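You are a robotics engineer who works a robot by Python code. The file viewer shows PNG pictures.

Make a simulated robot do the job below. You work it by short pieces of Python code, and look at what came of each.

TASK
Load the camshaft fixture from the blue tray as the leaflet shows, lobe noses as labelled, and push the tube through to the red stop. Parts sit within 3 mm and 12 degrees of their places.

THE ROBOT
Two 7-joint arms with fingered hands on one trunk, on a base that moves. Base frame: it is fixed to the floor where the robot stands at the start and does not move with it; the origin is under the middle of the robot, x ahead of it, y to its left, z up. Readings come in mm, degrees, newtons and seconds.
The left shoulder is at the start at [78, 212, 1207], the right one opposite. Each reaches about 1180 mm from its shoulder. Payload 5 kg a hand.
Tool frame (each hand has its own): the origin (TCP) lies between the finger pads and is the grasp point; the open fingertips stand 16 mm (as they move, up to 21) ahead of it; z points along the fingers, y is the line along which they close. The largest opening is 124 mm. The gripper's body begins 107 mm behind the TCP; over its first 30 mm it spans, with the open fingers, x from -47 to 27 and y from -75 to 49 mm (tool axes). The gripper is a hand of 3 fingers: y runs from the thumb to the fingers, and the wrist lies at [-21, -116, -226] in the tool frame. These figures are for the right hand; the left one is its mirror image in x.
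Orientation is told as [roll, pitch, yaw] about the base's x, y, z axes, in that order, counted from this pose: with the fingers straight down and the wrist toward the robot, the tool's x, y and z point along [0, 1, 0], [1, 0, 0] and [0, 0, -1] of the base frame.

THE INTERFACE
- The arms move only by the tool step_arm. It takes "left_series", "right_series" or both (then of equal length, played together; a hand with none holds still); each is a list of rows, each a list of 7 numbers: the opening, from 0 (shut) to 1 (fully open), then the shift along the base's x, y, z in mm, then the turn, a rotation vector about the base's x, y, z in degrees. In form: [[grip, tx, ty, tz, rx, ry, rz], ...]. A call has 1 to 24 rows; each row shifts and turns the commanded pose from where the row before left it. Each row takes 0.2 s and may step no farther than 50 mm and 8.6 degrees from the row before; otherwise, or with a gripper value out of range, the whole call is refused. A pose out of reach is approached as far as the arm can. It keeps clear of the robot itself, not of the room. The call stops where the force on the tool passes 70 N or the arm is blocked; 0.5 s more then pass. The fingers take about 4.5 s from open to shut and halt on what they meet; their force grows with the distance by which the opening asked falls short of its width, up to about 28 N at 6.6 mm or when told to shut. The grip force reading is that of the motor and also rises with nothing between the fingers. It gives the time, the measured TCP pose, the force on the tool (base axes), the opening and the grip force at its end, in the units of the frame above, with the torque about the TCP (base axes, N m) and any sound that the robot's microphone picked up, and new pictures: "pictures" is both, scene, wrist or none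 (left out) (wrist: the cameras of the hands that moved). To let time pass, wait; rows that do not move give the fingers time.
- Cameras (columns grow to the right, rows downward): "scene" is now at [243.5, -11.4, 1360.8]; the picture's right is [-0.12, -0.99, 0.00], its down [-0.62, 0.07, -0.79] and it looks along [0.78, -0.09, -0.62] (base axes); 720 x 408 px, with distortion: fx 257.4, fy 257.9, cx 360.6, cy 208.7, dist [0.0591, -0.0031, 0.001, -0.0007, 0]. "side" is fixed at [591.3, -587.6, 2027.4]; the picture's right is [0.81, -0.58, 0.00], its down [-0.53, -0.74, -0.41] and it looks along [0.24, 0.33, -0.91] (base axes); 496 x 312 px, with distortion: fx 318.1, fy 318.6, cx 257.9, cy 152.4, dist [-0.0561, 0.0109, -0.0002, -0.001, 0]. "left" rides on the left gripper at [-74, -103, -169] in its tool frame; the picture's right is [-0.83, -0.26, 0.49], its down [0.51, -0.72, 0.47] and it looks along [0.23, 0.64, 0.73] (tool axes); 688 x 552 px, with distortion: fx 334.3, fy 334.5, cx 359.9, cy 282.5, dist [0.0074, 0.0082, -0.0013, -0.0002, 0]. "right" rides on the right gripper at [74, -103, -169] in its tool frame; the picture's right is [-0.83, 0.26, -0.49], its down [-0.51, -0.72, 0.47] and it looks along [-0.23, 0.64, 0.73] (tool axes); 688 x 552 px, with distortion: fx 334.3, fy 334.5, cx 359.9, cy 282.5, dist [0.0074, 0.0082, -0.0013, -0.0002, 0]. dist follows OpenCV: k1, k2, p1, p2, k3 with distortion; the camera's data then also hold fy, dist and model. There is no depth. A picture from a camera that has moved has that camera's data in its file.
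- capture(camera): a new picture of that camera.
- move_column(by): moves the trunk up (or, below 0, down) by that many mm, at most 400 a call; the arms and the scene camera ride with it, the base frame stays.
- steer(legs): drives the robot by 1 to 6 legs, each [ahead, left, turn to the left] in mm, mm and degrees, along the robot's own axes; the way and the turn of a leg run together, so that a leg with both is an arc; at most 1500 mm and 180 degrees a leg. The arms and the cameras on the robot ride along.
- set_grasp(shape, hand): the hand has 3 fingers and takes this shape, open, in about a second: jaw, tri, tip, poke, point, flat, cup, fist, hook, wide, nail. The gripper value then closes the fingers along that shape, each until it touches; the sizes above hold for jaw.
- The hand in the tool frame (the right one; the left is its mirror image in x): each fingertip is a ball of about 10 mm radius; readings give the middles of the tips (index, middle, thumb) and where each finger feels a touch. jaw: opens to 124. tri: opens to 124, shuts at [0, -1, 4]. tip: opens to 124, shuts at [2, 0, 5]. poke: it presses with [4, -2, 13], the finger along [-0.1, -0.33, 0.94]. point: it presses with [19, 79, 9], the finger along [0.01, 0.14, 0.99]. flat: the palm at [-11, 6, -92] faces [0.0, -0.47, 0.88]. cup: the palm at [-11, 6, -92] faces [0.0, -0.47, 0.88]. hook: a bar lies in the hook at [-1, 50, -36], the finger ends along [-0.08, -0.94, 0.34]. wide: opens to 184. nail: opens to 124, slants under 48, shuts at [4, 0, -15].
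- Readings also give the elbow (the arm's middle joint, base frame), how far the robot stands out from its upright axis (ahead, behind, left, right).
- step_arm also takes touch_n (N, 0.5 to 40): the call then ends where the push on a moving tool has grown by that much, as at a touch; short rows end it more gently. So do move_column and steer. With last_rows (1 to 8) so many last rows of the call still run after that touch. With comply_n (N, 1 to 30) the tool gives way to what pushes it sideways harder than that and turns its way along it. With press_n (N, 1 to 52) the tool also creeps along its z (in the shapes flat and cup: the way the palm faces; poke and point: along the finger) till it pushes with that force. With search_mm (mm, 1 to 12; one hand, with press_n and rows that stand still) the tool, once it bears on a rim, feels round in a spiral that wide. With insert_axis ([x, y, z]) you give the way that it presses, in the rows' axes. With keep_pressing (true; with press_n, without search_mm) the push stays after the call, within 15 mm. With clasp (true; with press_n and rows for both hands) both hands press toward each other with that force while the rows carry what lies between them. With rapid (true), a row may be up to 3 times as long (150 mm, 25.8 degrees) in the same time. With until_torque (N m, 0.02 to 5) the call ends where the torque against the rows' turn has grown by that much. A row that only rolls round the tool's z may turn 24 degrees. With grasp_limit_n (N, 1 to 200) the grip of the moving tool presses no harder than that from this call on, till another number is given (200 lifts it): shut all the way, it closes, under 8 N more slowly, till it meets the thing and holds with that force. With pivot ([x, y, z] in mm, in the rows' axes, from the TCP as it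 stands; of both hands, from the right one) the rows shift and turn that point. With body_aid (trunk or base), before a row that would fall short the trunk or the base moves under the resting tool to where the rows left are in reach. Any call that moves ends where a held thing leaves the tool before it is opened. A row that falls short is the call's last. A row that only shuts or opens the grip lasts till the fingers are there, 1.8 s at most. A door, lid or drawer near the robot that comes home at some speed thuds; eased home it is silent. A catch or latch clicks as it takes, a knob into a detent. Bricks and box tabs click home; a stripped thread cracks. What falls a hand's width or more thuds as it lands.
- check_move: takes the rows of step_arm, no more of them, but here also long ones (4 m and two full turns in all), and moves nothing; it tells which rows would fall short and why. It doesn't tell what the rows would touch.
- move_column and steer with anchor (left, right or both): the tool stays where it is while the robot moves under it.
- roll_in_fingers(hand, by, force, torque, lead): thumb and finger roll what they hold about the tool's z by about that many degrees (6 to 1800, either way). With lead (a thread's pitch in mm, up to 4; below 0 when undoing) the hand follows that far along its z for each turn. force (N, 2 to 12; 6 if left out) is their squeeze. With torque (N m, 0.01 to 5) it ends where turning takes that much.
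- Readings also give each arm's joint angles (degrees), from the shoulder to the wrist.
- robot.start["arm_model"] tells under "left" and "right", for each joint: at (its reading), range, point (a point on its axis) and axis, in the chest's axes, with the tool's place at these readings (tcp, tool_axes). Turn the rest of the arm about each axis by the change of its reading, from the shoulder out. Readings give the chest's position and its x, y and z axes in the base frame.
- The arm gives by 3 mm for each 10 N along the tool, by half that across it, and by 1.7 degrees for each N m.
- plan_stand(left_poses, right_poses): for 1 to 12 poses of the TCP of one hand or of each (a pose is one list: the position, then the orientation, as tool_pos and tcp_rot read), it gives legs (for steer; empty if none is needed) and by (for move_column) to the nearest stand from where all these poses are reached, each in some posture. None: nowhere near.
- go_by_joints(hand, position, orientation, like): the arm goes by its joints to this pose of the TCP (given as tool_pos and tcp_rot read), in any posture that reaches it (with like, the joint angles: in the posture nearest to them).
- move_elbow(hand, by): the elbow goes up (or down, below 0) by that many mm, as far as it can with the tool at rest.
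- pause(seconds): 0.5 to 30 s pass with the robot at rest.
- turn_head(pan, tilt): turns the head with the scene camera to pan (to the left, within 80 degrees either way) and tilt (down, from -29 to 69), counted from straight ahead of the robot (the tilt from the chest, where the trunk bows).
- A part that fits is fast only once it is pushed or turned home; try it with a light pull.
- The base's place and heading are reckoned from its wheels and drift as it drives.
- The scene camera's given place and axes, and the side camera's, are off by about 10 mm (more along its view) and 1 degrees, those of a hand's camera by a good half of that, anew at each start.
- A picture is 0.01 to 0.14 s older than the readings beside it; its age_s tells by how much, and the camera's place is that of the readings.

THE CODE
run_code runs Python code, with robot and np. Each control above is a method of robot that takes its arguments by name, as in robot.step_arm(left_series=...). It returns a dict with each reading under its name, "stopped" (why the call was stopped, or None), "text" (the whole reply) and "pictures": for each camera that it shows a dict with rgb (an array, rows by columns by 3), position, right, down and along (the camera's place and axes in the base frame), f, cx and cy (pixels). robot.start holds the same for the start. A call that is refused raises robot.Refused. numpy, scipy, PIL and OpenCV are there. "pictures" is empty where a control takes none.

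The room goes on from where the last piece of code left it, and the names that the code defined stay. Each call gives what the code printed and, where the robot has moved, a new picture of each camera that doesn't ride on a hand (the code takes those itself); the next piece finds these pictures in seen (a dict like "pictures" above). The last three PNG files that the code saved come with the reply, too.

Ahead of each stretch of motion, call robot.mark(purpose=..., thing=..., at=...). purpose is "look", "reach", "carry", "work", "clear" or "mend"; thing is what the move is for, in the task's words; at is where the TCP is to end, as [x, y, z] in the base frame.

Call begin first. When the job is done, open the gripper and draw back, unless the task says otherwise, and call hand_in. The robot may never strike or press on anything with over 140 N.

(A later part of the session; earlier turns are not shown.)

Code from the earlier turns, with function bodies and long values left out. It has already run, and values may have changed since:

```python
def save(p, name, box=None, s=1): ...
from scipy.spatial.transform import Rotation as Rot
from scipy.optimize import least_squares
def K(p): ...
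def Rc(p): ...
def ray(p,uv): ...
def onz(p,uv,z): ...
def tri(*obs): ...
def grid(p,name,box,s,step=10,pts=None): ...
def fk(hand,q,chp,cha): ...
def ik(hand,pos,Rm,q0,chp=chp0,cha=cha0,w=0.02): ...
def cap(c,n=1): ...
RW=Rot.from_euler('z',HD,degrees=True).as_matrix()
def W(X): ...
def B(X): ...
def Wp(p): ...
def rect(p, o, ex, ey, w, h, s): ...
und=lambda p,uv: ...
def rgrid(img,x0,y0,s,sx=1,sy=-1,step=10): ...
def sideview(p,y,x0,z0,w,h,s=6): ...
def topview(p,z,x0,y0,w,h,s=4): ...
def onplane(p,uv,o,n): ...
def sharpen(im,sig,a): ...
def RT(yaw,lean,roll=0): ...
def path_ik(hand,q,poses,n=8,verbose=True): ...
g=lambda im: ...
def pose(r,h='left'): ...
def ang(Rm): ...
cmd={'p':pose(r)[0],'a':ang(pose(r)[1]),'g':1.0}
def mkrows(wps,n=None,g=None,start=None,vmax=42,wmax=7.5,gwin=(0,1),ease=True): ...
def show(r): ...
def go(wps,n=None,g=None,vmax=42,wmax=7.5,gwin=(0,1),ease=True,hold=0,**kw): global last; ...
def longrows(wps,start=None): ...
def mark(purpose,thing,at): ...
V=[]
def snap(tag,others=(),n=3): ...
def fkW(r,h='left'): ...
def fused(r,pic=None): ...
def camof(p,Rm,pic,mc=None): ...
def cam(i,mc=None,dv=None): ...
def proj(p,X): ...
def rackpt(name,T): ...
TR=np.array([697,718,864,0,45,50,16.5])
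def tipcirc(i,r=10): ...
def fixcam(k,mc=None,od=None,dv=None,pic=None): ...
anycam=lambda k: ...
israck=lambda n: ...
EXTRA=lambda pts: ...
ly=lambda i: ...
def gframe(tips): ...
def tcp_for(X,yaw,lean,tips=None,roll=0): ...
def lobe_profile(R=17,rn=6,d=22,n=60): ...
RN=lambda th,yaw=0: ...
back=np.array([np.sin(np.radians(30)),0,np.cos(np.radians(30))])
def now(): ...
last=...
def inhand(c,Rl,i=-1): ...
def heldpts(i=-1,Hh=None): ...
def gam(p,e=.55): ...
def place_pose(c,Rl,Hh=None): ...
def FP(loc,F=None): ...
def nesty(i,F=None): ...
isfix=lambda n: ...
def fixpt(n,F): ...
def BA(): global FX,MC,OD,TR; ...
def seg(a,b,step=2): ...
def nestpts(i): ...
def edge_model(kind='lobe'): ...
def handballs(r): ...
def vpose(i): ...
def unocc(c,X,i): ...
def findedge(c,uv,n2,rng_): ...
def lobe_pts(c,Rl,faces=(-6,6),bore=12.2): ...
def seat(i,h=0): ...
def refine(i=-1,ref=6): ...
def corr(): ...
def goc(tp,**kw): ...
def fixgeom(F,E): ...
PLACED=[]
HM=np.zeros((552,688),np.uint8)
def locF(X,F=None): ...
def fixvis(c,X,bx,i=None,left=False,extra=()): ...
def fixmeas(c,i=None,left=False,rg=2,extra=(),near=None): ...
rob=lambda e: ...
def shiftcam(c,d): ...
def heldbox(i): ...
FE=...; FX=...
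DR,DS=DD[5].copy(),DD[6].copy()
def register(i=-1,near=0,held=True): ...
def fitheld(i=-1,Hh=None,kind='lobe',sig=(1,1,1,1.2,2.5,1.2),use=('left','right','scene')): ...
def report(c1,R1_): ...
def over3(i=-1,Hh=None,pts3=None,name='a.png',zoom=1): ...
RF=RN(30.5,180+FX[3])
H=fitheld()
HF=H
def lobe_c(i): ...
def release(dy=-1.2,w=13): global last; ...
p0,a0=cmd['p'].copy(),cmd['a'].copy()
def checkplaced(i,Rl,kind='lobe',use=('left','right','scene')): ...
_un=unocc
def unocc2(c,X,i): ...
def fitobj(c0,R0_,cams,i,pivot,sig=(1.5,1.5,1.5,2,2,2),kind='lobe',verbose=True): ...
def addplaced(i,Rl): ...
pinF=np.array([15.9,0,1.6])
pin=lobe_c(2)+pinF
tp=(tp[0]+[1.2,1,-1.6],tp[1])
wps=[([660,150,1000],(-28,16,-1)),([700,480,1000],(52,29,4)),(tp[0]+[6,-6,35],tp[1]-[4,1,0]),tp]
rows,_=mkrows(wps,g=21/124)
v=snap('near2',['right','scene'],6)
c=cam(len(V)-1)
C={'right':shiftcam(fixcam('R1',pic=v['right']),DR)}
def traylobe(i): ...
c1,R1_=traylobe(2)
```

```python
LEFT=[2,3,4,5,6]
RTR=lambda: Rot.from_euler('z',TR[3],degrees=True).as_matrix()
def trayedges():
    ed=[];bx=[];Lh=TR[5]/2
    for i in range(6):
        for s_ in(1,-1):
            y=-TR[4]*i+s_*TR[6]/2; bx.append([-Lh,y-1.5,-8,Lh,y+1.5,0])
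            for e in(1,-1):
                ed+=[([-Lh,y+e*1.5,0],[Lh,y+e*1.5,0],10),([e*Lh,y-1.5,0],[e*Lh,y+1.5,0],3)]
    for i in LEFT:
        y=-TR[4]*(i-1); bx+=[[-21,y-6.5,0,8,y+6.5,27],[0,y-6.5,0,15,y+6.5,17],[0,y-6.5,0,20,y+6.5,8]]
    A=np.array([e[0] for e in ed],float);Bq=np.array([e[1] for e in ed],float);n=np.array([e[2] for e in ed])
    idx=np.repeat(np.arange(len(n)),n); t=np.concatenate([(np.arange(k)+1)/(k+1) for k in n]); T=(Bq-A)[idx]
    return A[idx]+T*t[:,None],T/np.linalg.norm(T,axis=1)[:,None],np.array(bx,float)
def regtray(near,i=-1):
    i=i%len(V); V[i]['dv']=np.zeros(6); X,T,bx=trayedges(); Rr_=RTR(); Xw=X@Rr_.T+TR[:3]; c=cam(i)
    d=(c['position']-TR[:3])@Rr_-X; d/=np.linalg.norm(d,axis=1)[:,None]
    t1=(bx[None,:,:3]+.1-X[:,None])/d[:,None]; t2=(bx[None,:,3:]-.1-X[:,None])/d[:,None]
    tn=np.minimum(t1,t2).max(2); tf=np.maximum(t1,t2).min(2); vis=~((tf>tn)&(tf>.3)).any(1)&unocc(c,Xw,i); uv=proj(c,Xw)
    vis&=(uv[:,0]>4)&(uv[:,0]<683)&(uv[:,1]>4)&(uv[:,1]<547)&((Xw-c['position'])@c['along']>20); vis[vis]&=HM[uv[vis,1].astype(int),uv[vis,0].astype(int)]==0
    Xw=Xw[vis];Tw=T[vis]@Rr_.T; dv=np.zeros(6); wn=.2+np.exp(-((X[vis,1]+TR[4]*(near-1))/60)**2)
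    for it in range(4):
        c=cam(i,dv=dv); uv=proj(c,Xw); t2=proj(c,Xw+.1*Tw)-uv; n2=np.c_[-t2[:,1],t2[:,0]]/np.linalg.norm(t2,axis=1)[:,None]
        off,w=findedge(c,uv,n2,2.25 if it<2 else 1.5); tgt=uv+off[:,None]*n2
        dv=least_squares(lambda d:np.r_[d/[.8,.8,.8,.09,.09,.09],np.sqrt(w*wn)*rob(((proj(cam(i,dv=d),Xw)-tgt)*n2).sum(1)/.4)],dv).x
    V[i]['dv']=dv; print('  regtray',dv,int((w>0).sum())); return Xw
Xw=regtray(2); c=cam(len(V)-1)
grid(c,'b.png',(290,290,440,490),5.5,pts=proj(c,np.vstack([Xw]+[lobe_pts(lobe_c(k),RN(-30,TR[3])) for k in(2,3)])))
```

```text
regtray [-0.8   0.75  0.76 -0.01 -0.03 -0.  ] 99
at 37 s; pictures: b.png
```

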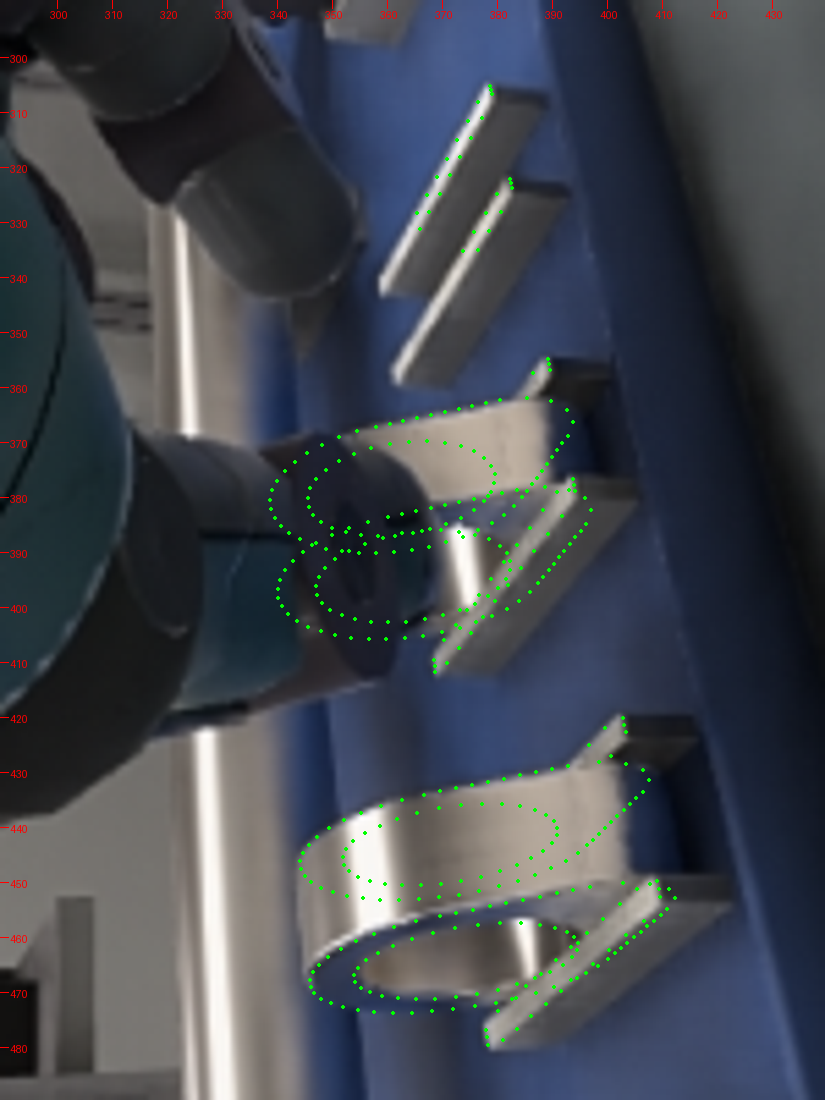

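```python
def pinch(tp,f=12):
    global last
    goc(tp,vmax=8,touch_n=5)
    if last['stopped']: return False
    last=robot.step_arm(left_series=[[0,0,0,0,0,0,0]],grasp_limit_n=f); cmd['g']=0; show(last)
    t=last.get('left_touch'); return bool(t and t[0] and t[2])
def guessH(c,Rl):
    """in-hand pose: as it lay, then squared to the fingertip line"""
    dv=V[-1]['dv']; p,Rm=fused(last); p=p+dv[:3]; c_t,R_t=Rm.T@(c-p),Rm.T@Rl
    t=np.array(last['left_fingertips']); m=(t[0]+t[2])/2+[0,.5,0]; d=t[0]-t[2]+[0,0,-.8]; d/=np.linalg.norm(d); a=R_t[:,1]*np.sign(R_t[1,1])
    dR=Rot.from_rotvec(np.cross(a,d)).as_matrix(); c_t=m+dR@(c_t-m); c_t=c_t-d*((c_t-m)@d)
    return c_t,dR@R_t
def arrive(i,Rl,kind='lobe',tag='mouth'):
    global H
    snap(f'{tag}{i}',['scene','right'],6); register(near=nesty(i)); H=fitheld(kind=kind); print('  nest y',round(nesty(i),2),'H',H[0],H[1][:,1].round(3).tolist())
    over3(pts3=np.vstack([heldpts(),nestpts(i)]))
ok=pinch(tcp_for(pin,90+TR[3],40))
if ok:
    H=guessH(lobe_c(2),RN(-30,TR[3])); print(H,HF); LEFT.remove(2)
    tp=place_pose(seat(2,15),RF); tp=(tp[0]+[.8,-.2,-1.8],tp[1]); mark('carry','lobe 2',tp[0]-[0,0,15])
    p0,a0=cmd['p'].copy(),cmd['a'].copy()
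    go([(p0+[0,0,14],a0),(p0+[-2,-6,60],a0),([690,450,1000],(46,29,4)),([660,150,1000],(-28,18,-1)),(tp[0]+[0,6,45],tp[1]+[2,0,0])],vmax=42,wmax=7.8)
    snap('above2',['scene','right'],4); register(near=nesty(2)); H=fitheld(); over3()
```

```text
t 38.3 stop None | p [712.39 658.45 890.2 ] a [90.52 40.36  9.16] | cmd [711.97 658.17 890.45] [90.45 40.09  9.58] | F [ 0.32  0.   -0.5 ] T [-0.02 -0.   -0.05] open 22.9 gf 0.0
   tips [[-1.0, 19.8, 5.1], [12.7, -4.5, -56.5], [0.8, -21.3, 2.8]] q [121.0, 47.3, -116.1, 58.0, 62.9, -113.3, 86.2] elbow [ 422.  536. 1202.] chest z 1216.6
    left joints allow a turn about the tool's z of : [140.0, -30.0]
t 40.0 stop None | p [712.42 658.23 890.3 ] a [90.52 40.36  9.06] | cmd [711.97 658.17 890.45] [90.45 40.09  9.58] | F [ 1.05 -0.34  0.  ] T [ 0.02 -0.01  0.02] open 10.9 gf 12.2
   tips [[-2.9, 12.8, 3.8], [12.5, -5.3, -64.0], [-0.3, -14.9, 3.0]] q [121.0, 47.3, -116.1, 58.0, 63.0, -113.3, 86.2] elbow [ 422.  536. 1202.] chest z 1216.7
    left_mean force : [0.22, -0.25, 0.01]
    left_touch : [[-2.1, 5.7, 4.0], None, [-1.0, -6.0, 4.4]]
    right_mean force : [0.08, -0.16, -0.03]
    left joints allow a turn about the tool's z of : [140.0, -30.0]
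(array([ 8.64,  0.41, 17.35]), array([[-0.98, -0.09,  0.18],
       [-0.09,  1.  ,  0.02],
       [-0.19,  0.  , -0.98]])) (array([ 8.93, -1.29, 14.23]), array([[-0.98, -0.12,  0.13],
       [-0.11,  0.99,  0.1 ],
       [-0.14,  0.08, -0.99]]))
t 47.8 stop None | p [673.92 -70.8  982.7 ] a [-83.42  19.67   0.49] | cmd [675.01 -71.64 983.2 ] [-83.12  19.83   0.15] | F [-0.2   0.69 -0.7 ] T [-0.03 -0.02 -0.02] open 11.3 gf 11.6
   tips [[-3.5, 13.0, 3.3], [13.3, -2.6, -71.6], [-1.2, -14.2, 2.8]] q [117.5, 29.5, -88.5, 90.2, 118.9, -65.8, -22.7] elbow [ 511.  413. 1189.] chest z 1216.0
    left_touch : [[-3.1, 6.5, 4.1], None, [-1.4, -4.3, 4.0]]
    left joints allow a turn about the tool's z of : [130.0, -220.0]
view 11 above2
  reg left [-0.27  0.34 -0.68 -0.08  0.02  0.04] 597
  reg right [-0.18  0.33  0.1  -0.05 -0.01 -0.  ] 796
  reg scene [-0.02  0.05 -0.07  0.02  0.03 -0.  ] 803
  fit d [-0.92 -0.85 -0.69  1.65  4.55 -0.64] sd [0.24 0.16 0.28 0.41 0.89 0.49] n [81, 103, 99] cost 29.0
  in fixture frame: centre [ -1.87 -28.15  56.65] yaw 0.88 roll 2.52 nose 145.2
at 48 s; pictures: scene, side, a.png
```

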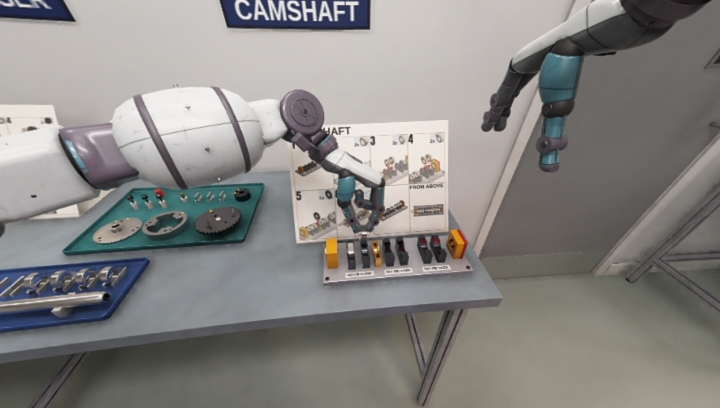

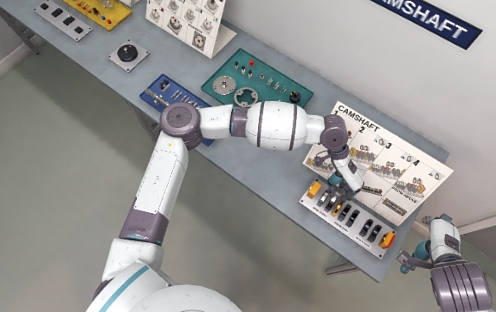

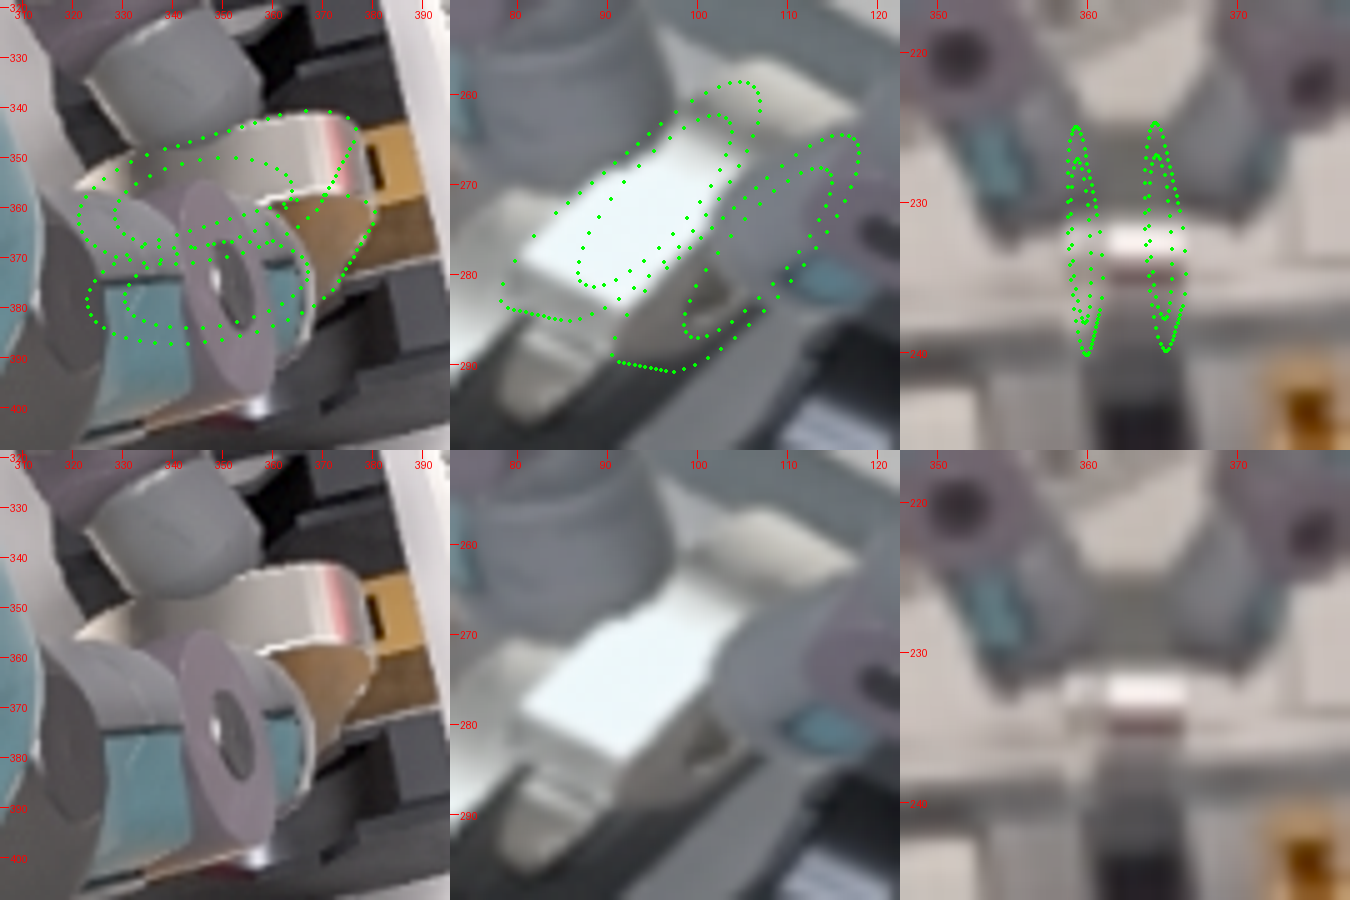

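```python
def edgescore(c1,R1_,i,kind='lobe'):
    Xm,Tm,Nm,Sg=edge_model(kind); out=[]
    for k,c in V[i]['cams'].items():
        X=Xm@R1_.T+c1; d=c['position']-X; d/=np.linalg.norm(d,axis=1)[:,None]
        vis=((Sg*(d@R1_[:,1])>.15)|(((Nm@R1_.T)*d).sum(1)>.0))&unocc2(c,X,i)
        uv=proj(c,X[vis]); t2=proj(c,X[vis]+.1*Tm[vis]@R1_.T)-uv; ln=np.linalg.norm(t2,axis=1); n2=np.c_[-t2[:,1],t2[:,0]]/ln[:,None]
        off,w=findedge(c,uv,n2,1.5); out.append((w*ln*10*np.exp(-(off/.7)**2)).sum())
    return np.array(out)
def multifit(i=-1,angs=(-20,-12,-5,3,10),kind='lobe',sig=(1.2,1,1.2,2,3,2)):
    i=i%len(V); t=np.array(V[i]['r']['left_fingertips']); m=(t[0]+t[2])/2; best=[]
    for a in angs:
        dR=Rot.from_rotvec(H[1][:,1]*a,degrees=True).as_matrix(); Hh=fitheld(i,(m+dR@(H[0]-m),dR@H[1]),kind,sig)
        p,Rm=vpose(i); sc=edgescore(p+Rm@Hh[0],Rm@Hh[1],i,kind); print(a,sc,sc.sum().round(1),'pinch in lobe',(m-Hh[0])@Hh[1]); best.append((sc.sum(),Hh))
    return max(best,key=lambda b:b[0])[1]
for k in('left','scene','right'): V[-1][k]=Wp(cap(k,10))
register(near=nesty(2))
H2=multifit(); over3(Hh=H2)
p,Rm=vpose(len(V)-1)
save(rgrid(rect(V[-1]['cams']['scene'],p+Rm@[0,-70,-60],Rm[:,1],Rm[:,2],130,100,7),-70,-60,7,1,1,5),'b.png')
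```

```text
reg left [-0.27  0.34 -0.66 -0.08  0.02  0.04] 595
  reg right [-0.18  0.32  0.11 -0.05 -0.01 -0.  ] 796
  reg scene [-0.04  0.07 -0.04  0.02  0.03  0.01] 800
  fit d [ 1.89  0.04 -2.25  0.78 -7.13 -0.64] sd [0.23 0.19 0.3  0.32 0.9  0.59] n [78, 114, 107] cost 33.8
  in fixture frame: centre [ -4.12 -27.9   54.16] yaw 0.6 roll 3.27 nose 132.4
-20 [55.58 52.82 17.38] 125.8 pinch in lobe [16.04 -0.94 13.19]
  fit d [ 1.58 -0.09 -1.86  1.29 -1.67 -0.77] sd [0.23 0.18 0.3  0.33 0.91 0.57] n [77, 98, 102] cost 26.6
  in fixture frame: centre [ -3.61 -27.84  54.52] yaw 0.2 roll 3.81 nose 134.9
-12 [59.62 54.39 17.53] 131.5 pinch in lobe [15.54 -1.06 13.27]
  fit d [ 0.43  0.02 -0.52  0.03 -2.68  0.07] sd [0.25 0.17 0.29 0.39 0.9  0.54] n [83, 108, 101] cost 30.3
  in fixture frame: centre [ -2.18 -28.12  56.04] yaw 1.07 roll 2.53 nose 142.9
-5 [59.18 53.61 15.41] 128.2 pinch in lobe [13.76 -0.86 13.23]
  fit d [ 0.07 -0.25 -0.18  0.42  3.48 -0.62] sd [0.25 0.17 0.29 0.42 0.89 0.54] n [78, 108, 97] cost 25.1
  in fixture frame: centre [ -1.95 -28.3   56.48] yaw 0.1 roll 2.95 nose 144.8
3 [60.02 53.65 15.13] 128.8 pinch in lobe [13.26 -1.11 13.17]
  fit d [-1.15 -0.77  1.    3.57  3.66 -1.93] sd [0.25 0.15 0.27 0.44 0.93 0.46] n [78, 120, 103] cost 25.0
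  in fixture frame: centre [ -1.01 -28.03  58.18] yaw -1.32 roll 6.04 nose 151.7
10 [72.7  58.51 15.4 ] 146.6 pinch in lobe [11.61 -1.55 12.67]
at 48 s; pictures: a.png, b.png
```

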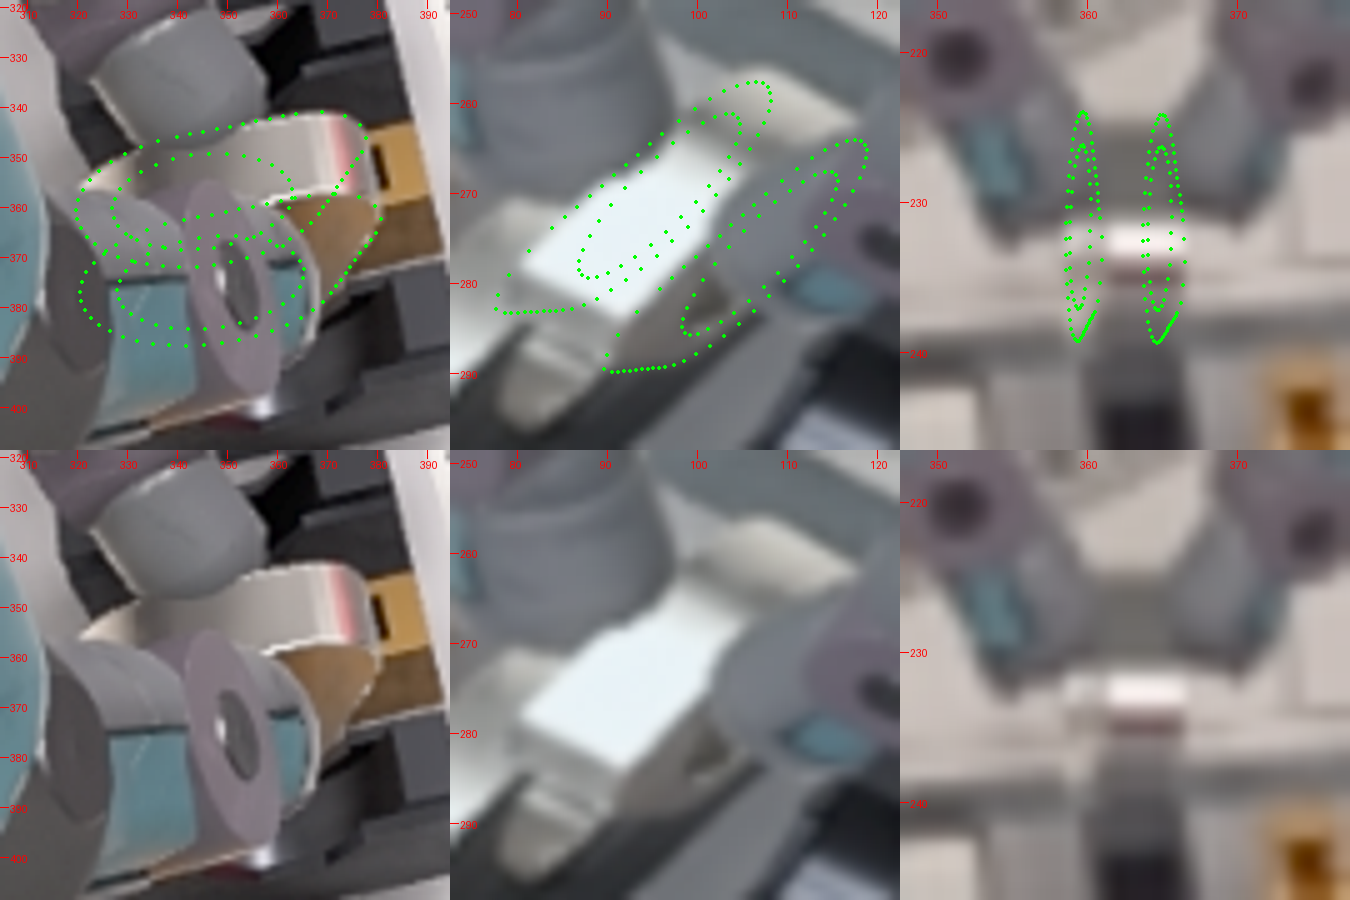

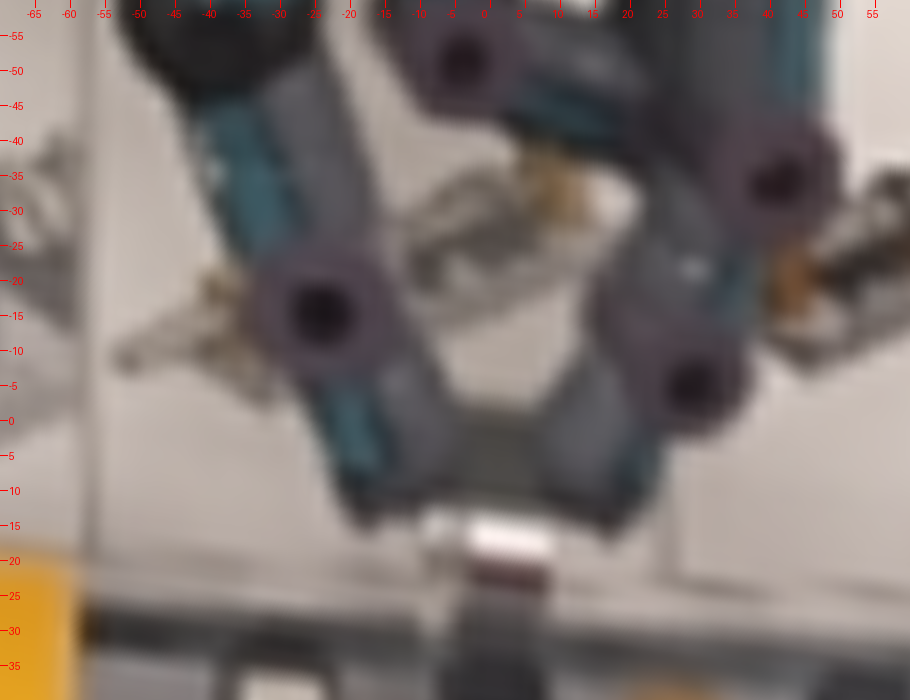

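```python
H=H2
H2=multifit(angs=(0,4,8,14),sig=(1.2,1,1.2,3,3,3)); over3(Hh=H2)
print([(np.array(t)-H2[0])@H2[1] for t in last['left_touch'] if t])
```

```text
fit d [ 0.15 -0.15 -0.11  0.55  1.02 -0.56] sd [0.23 0.16 0.28 0.43 0.89 0.46] n [83, 125, 101] cost 24.5
  in fixture frame: centre [ -1.16 -28.05  58.  ] yaw -1.99 roll 6.55 nose 150.7
0 [74.25 58.24 14.91] 147.4 pinch in lobe [11.79 -1.7  12.67]
  fit d [ 0.01 -0.09 -0.01  0.56  4.21  0.11] sd [0.23 0.16 0.28 0.44 0.91 0.45] n [79, 119, 105] cost 22.7
  in fixture frame: centre [ -1.07 -28.02  58.15] yaw -1.67 roll 6.46 nose 151.4
4 [74.15 57.83 15.47] 147.5 pinch in lobe [11.62 -1.64 12.66]
  fit d [-0.27  0.08  0.22  0.1   6.55  1.06] sd [0.25 0.15 0.28 0.46 0.96 0.44] n [76, 118, 105] cost 20.5
  in fixture frame: centre [ -0.87 -27.97  58.5 ] yaw -0.96 roll 5.96 nose 153.0
8 [73.21 60.02 15.41] 148.6 pinch in lobe [11.27 -1.46 12.6 ]
  fit d [-0.7   0.27  0.5  -0.32 10.33  2.53] sd [0.25 0.15 0.27 0.45 0.92 0.39] n [76, 127, 96] cost 26.2
  in fixture frame: centre [ -0.68 -27.83  58.97] yaw 0.15 roll 5.54 nose 155.2
14 [70.93 65.1  14.76] 150.8 pinch in lobe [10.77 -1.23 12.54]
[array([10.84,  5.97, 12.1 ]), array([10.05, -4.91, 11.33])]
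at 48 s; pictures: a.png
```

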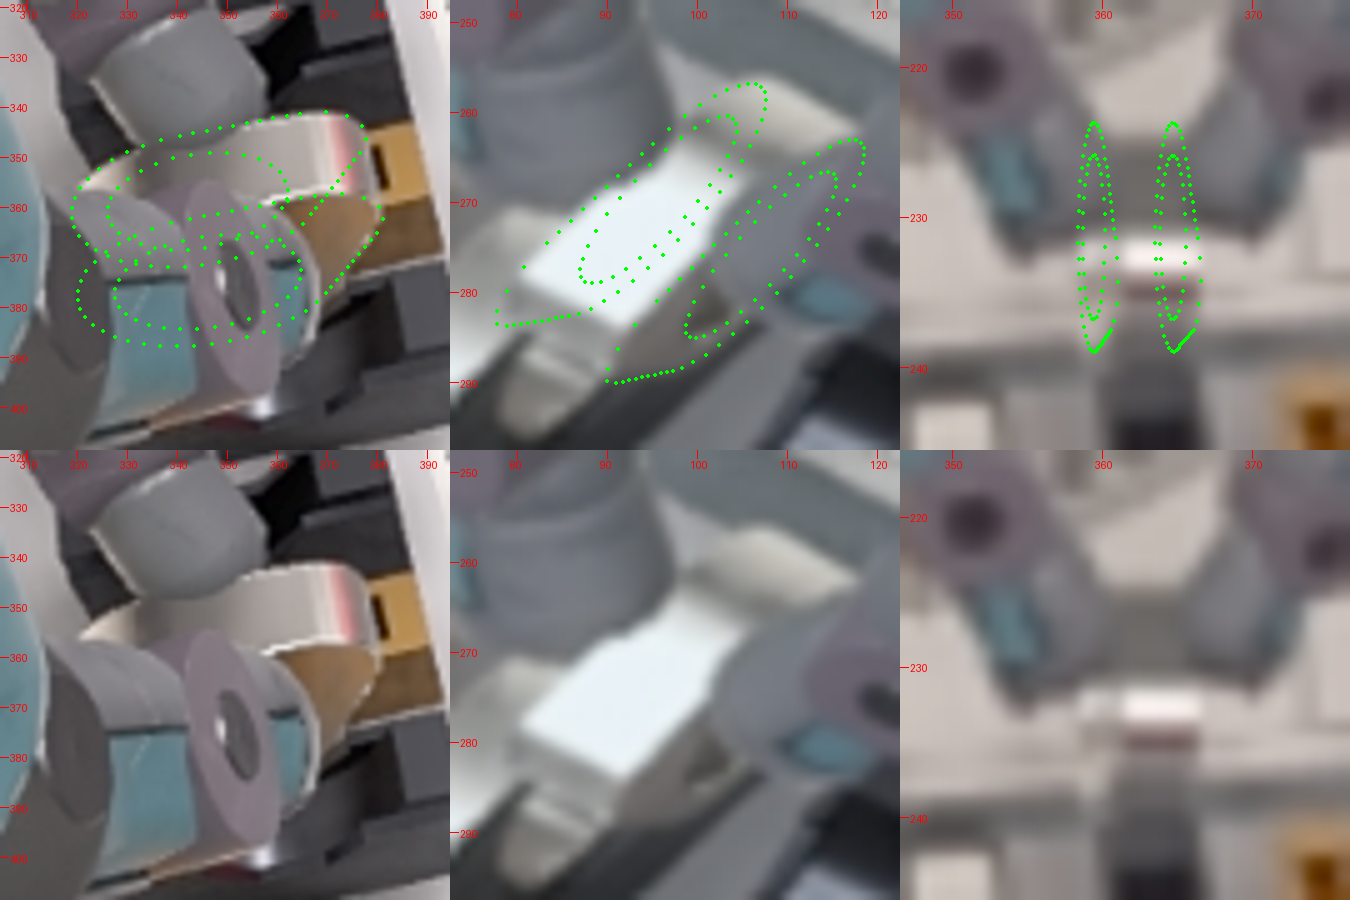

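```python
H=multifit(angs=(8,),sig=(1.2,1,1.2,3,3,3))
goc(place_pose(seat(2,13),RF),vmax=16)
snap('mouth2',['scene','right'],8); register(near=nesty(2)); H=multifit(angs=(-5,0,5),sig=(1,1,1,2,3,2)); print(nesty(2)); over3(pts3=np.vstack([heldpts(),nestpts(2)]))
```

```text
fit d [-0.27  0.08  0.22  0.1   6.55  1.06] sd [0.25 0.15 0.28 0.46 0.96 0.44] n [76, 118, 105] cost 20.5
  in fixture frame: centre [ -0.87 -27.97  58.5 ] yaw -0.96 roll 5.96 nose 153.0
8 [73.21 60.02 15.41] 148.6 pinch in lobe [11.27 -1.46 12.6 ]
t 49.1 stop None | p [676.6 -76.5 938.4] a [-82.19  22.93  -6.08] | cmd [676.96 -75.67 937.68] [-81.72  23.26  -6.27] | F [-0.04  0.85 -1.4 ] T [0.03 0.   0.01] open 11.3 gf 11.6
   tips [[-3.5, 13.0, 3.3], [13.3, -2.6, -71.6], [-1.2, -14.2, 2.8]] q [111.3, 30.2, -87.2, 88.0, 122.1, -62.5, -28.2] elbow [ 503.  414. 1145.] chest z 1216.1
    left_touch : [[-1.6, 7.5, 4.1], None, [-2.8, -4.5, 4.7]]
    left joints allow a turn about the tool's z of : [130.0, -220.0]
view 12 mouth2
  reg left [ 0.35  1.4  -0.81 -0.13  0.08  0.  ] 426
  reg right [-0.08  0.46  0.2  -0.04 -0.02  0.  ] 782
  reg scene [-0.01  0.09 -0.08  0.02  0.03  0.01] 797
  fit d [ 0.52 -0.27 -0.44 -0.19 -2.12 -1.86] sd [0.22 0.18 0.27 0.45 0.84 0.51] n [84, 117, 123] cost 22.8
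  in fixture frame: centre [ -0.08 -33.65  12.27] yaw -2.16 roll -0.35 nose 146.6
-5 [75.05 59.59 16.88] 151.5 pinch in lobe [11.96 -1.7  12.68]
  fit d [ 0.4  -0.27 -0.38 -0.03  2.36 -1.81] sd [0.23 0.18 0.27 0.46 0.85 0.51] n [82, 118, 122] cost 22.4
  in fixture frame: centre [ -0.04 -33.64  12.35] yaw -2.09 roll -0.32 nose 147.1
0 [75.63 59.52 16.97] 152.1 pinch in lobe [11.83 -1.7  12.7 ]
  fit d [ 0.3  -0.25 -0.33  0.12  6.88 -1.68] sd [0.23 0.18 0.27 0.46 0.85 0.5 ] n [84, 117, 124] cost 24.9
  in fixture frame: centre [  0.01 -33.61  12.42] yaw -1.94 roll -0.29 nose 147.6
5 [75.81 59.37 17.13] 152.3 pinch in lobe [11.72 -1.69 12.72]
-33.883778242393106
at 49 s; pictures: scene, side, a.png
```

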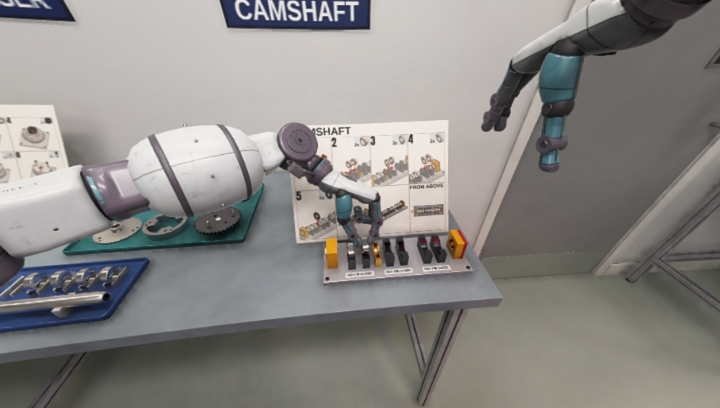

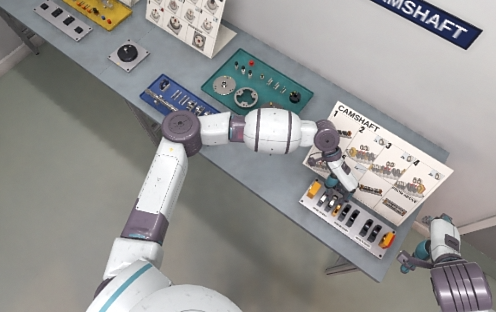

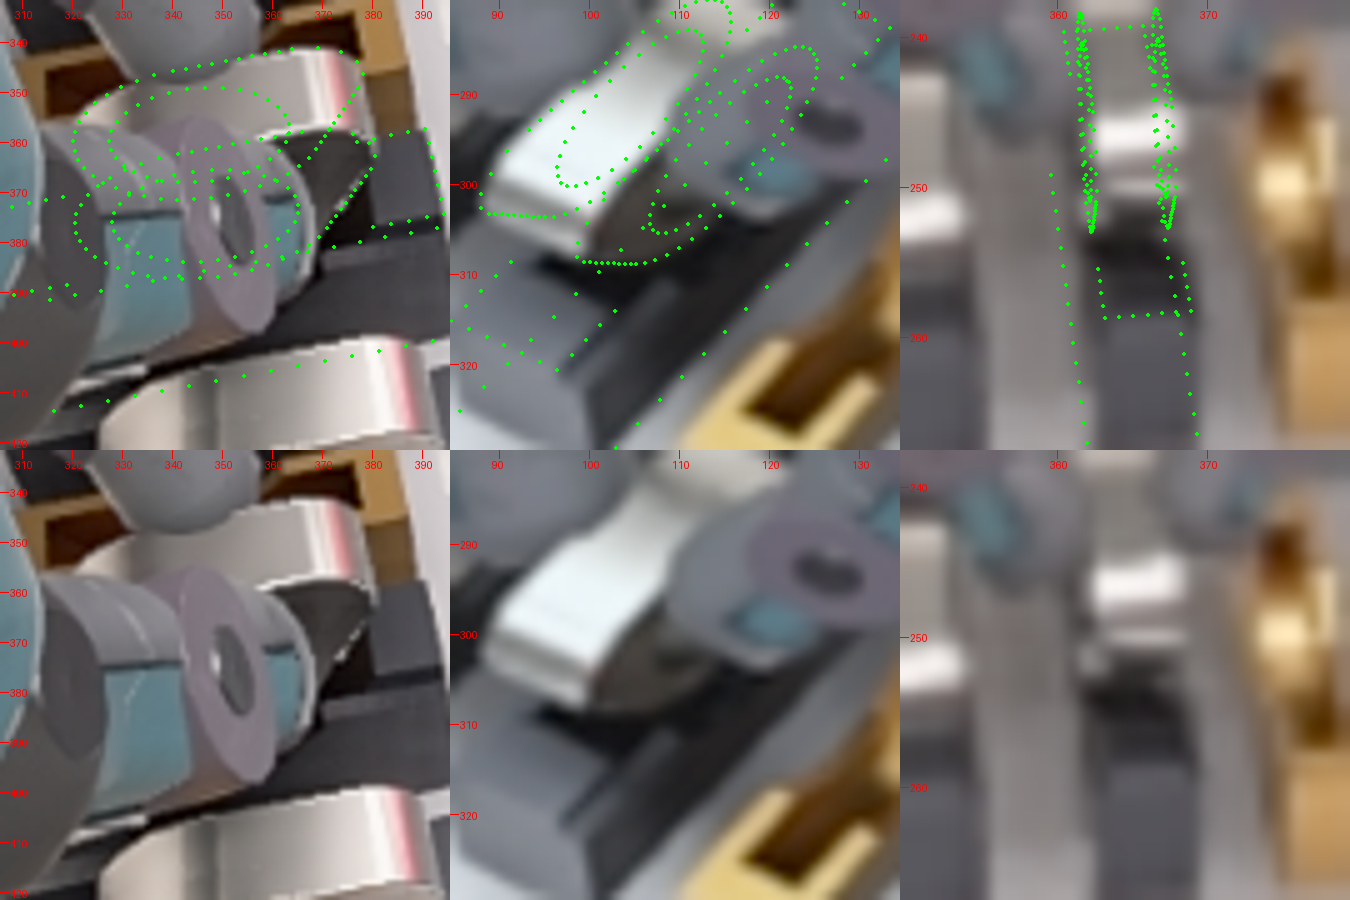

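```python
def insert(i,Rl,h1=10,h0=0,kind='lobe',gain=.8,tn=3):
    global H
    p,Rm=vpose(len(V)-1); Rn=Rm@H[1]; Rl2=Rot.from_rotvec(Rot.from_matrix(Rl@Rn.T).as_rotvec()*gain).as_matrix()@Rn
    dp,da=corr(); w=[place_pose(seat(i,h),Rl2) for h in(h1,h0)]
    go([(p_+dp,a_+da) for p_,a_ in w],vmax=2.6,wmax=1.2,touch_n=tn,hold=2)
    snap(f'in{i}',['scene','right'],6); register(near=nesty(i)); H=fitheld(kind=kind); print('  nest y',round(nesty(i),2)); over3(pts3=np.vstack([heldpts(),nestpts(i)]))
insert(2,RF)
```

```text
t 51.0 stop None | p [676.81 -75.2  925.7 ] a [-80.74  21.83  -6.2 ] | cmd [676.4  -76.   925.27] [-80.23  21.59  -6.64] | F [-0.44 -0.07 -0.3 ] T [-0.02  0.03  0.01] open 11.3 gf 12.1
   tips [[-3.5, 13.0, 3.3], [13.3, -2.6, -71.6], [-1.2, -14.2, 2.8]] q [110.8, 30.8, -87.8, 89.3, 120.0, -60.3, -26.8] elbow [ 501.  420. 1144.] chest z 1216.1
    left_mean force : [-0.24, -0.06, -0.17]
    left_touch : [[-1.8, 6.7, 3.3], None, [-1.4, -4.8, 3.5]]
    right_mean force : [0.06, -0.31, -0.03]
    left joints allow a turn about the tool's z of : [130.0, -220.0]
view 13 in2
  reg left [-0.04  0.56 -0.01 -0.16  0.04  0.01] 479
  reg right [-0.17  0.29  0.15 -0.04 -0.   -0.02] 782
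  reg scene [-0.06  0.06 -0.02  0.01  0.03  0.01] 782
  fit d [ 0.28  0.64  0.43 -0.78  1.14  1.5 ] sd [0.26 0.18 0.3  0.73 1.07 0.51] n [64, 94, 67] cost 23.8
  in fixture frame: centre [ -0.14 -33.7    0.62] yaw 1.05 roll -0.66 nose 147.5
  nest y -33.88
at 51 s; pictures: scene, side, a.png
```

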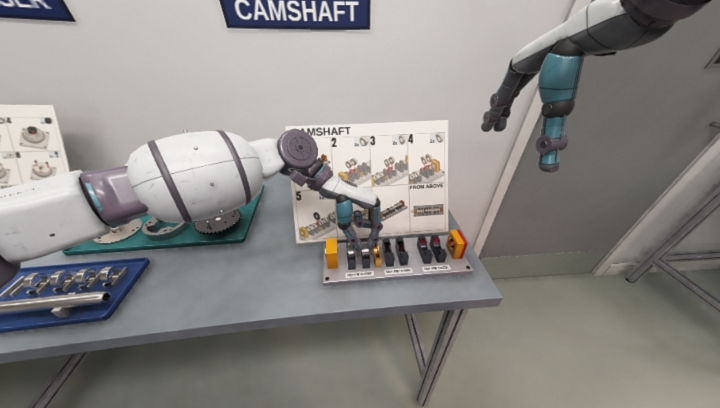

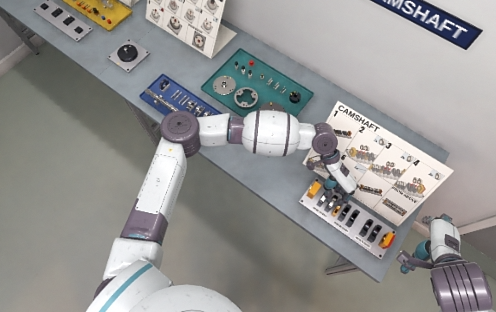

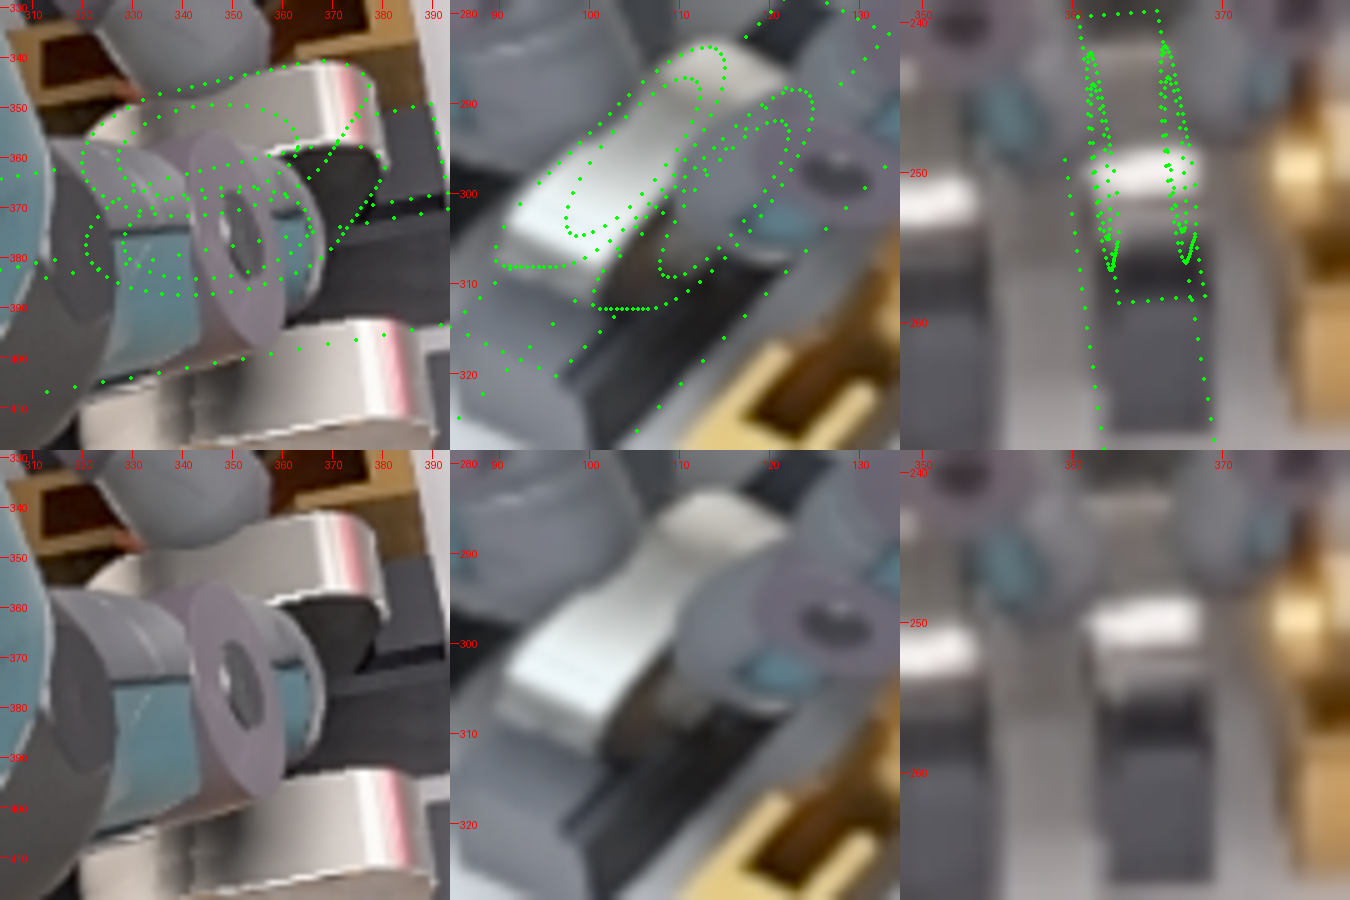

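```python
TIP12=[[-3.0,11.6,5.3],[0,-14.4,2.7]]
def release(dy=-1.8,w=15):
    global last
    g=w/124; d=RW@[0,dy,.6]
    last=robot.step_arm(left_series=[[g,*(d*k),0,0,0] for k in(.1,.3,.4,.2)]+[[g,0,0,0,0,0,0]]); cmd['g']=g; cmd['p']=cmd['p']+[0,dy,.6]; show(last)
    t=np.array(last['left_fingertips']); return np.linalg.norm(t[0]-t[2])>31 and last['left_grasp_force']<2
def guessH(c,Rl):
    dv=V[-1]['dv']; p,Rm=fused(last); p=p+dv[:3]; c_t,R_t=Rm.T@(c-p),Rm.T@Rl
    t=np.array(last['left_fingertips']); m=(t[0]+t[2])/2+[0,1,0]; d=R_t[:,1]
    return c_t-d*((c_t-m)@d),R_t
pinD=14.4*np.array([np.cos(np.radians(150)),0,np.sin(np.radians(150))]); pin=lobe_c(3)+pinD
backD=np.array([-np.sin(np.radians(30)),0,np.cos(np.radians(30))])
RD=RN(-90,FX[3])
tp=tcp_for(pin+26*backD,-90+TR[3],-41); print(tp)
p0,a0=cmd['p'].copy(),cmd['a'].copy()
wps=[(p0+[0,-2,22],a0),(p0+[-4,4,65],a0),([660,280,1000],(a0+tp[1])/2),(tp[0]+[-8,-10,38],tp[1]+[0,2,0]),tp]
print(robot.check_move(left_series=longrows(wps+[tcp_for(pin,-90+TR[3],-41)]))['text'])
mark('clear','lobe 2',p0+[0,0,65])
if release():
    addplaced(2,RF)
    go(wps[:2],vmax=22)
    mark('reach','lobe 3',tcp_for(pin,-90+TR[3],-41)[0])
    go(wps[2:],g=21/124,vmax=44)
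    v=snap('near3',['right','scene'],6)
    v['cams']={'right':shiftcam(fixcam('R1',pic=v['right']),DR+[-.17,.33,.12,-.04,-.01,0])}; checkplaced(1,RF); checkplaced(2,RF)
    grid(gam(v['cams']['right']),'a.png',(45,255,150,340),10,pts=proj(v['cams']['right'],np.vstack([lobe_pts(seat(k),RN(30,180+FX[3])) for k in(1,2)])))
    Xw=regtray(3); c=cam(len(V)-1)
    grid(c,'b.png',(280,260,450,490),5,pts=proj(c,np.vstack([Xw]+[lobe_pts(lobe_c(k),RN(-30,TR[3])) for k in(3,4)])))
```

```text
(array([666.5 , 613.16, 916.74]), array([-88.8 , -41.04,  -7.53]))
every row is in reach
left fingertips at the last pose, as now bent (base frame): [[787.0, 124.0, 890.0], [744.0, 136.0, 954.0], [779.0, 150.0, 889.0]]
t 52.4 stop None | p [676.26 -76.91 924.  ] a [-80.74  21.83  -6.2 ] | cmd [676.4  -77.8  925.87] [-80.23  21.59  -6.64] | F [-0.41 -0.29  1.2 ] T [-0.01  0.01  0.  ] open 14.3 gf 0.1
   tips [[-3.5, 15.2, 4.4], [13.3, -2.6, -71.6], [-0.7, -16.7, 3.2]] q [110.8, 30.7, -87.8, 89.2, 119.9, -60.3, -26.7] elbow [ 502.  421. 1142.] chest z 1216.1
    left_touch : [[-1.7, 6.0, 3.9], None, [-0.3, -16.3, 1.8]]
    left joints allow a turn about the tool's z of : [130.0, -220.0]
t 53.7 stop None | p [672.67 -72.08 989.7 ] a [-80.65  21.51  -6.29] | cmd [672.4  -72.   990.27] [-80.23  21.59  -6.64] | F [ 0.1  -0.66  0.  ] T [-0.01  0.03 -0.01] open 15.0 gf 0.1
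   tips [[-3.0, 17.1, 6.1], [12.1, -3.5, -58.7], [0.1, -18.0, 2.9]] q [115.0, 31.9, -86.2, 91.3, 121.9, -62.8, -23.6] elbow [ 499.  427. 1177.] chest z 1217.8
    left joints allow a turn about the tool's z of : [130.0, -220.0]
t 58.2 stop None | p [666.93 613.7  917.1 ] a [-89.08 -41.29  -7.19] | cmd [666.5  613.16 916.74] [-88.8  -41.04  -7.53] | F [ 0.06  0.51 -0.9 ] T [ 0.01 -0.    0.01] open 19.5 gf 0.1
   tips [[-2.2, 19.8, 5.0], [11.7, -4.7, -57.2], [0.8, -21.0, 3.1]] q [93.1, 90.2, -78.8, 86.3, 153.7, -52.9, -135.6] elbow [ 111.  684. 1201.] chest z 1217.8
    left joints allow a turn about the tool's z of : [100.0, -10.0]
view 14 near3
  fit d [ 0.07 -0.09 -0.47 -0.41 -0.33  0.31] sd [0.69 0.61 1.47 0.99 2.18 0.72] n [135] cost 5.1
  in fixture frame: centre [ 0.08 -0.09 -0.47] yaw 0.31 roll -0.41 nose 149.8
  fit d [-0.02 -0.09  0.26 -0.78  0.58  0.85] sd [0.73 0.51 1.55 0.67 2.44 0.68] n [156] cost 4.6
  in fixture frame: centre [ -0.02 -33.97   0.26] yaw 0.86 roll -0.78 nose 148.9
  regtray [ 1.81  0.31 -0.25  0.01 -0.01  0.01] 114
at 58 s; pictures: scene, side, a.png, b.png
```

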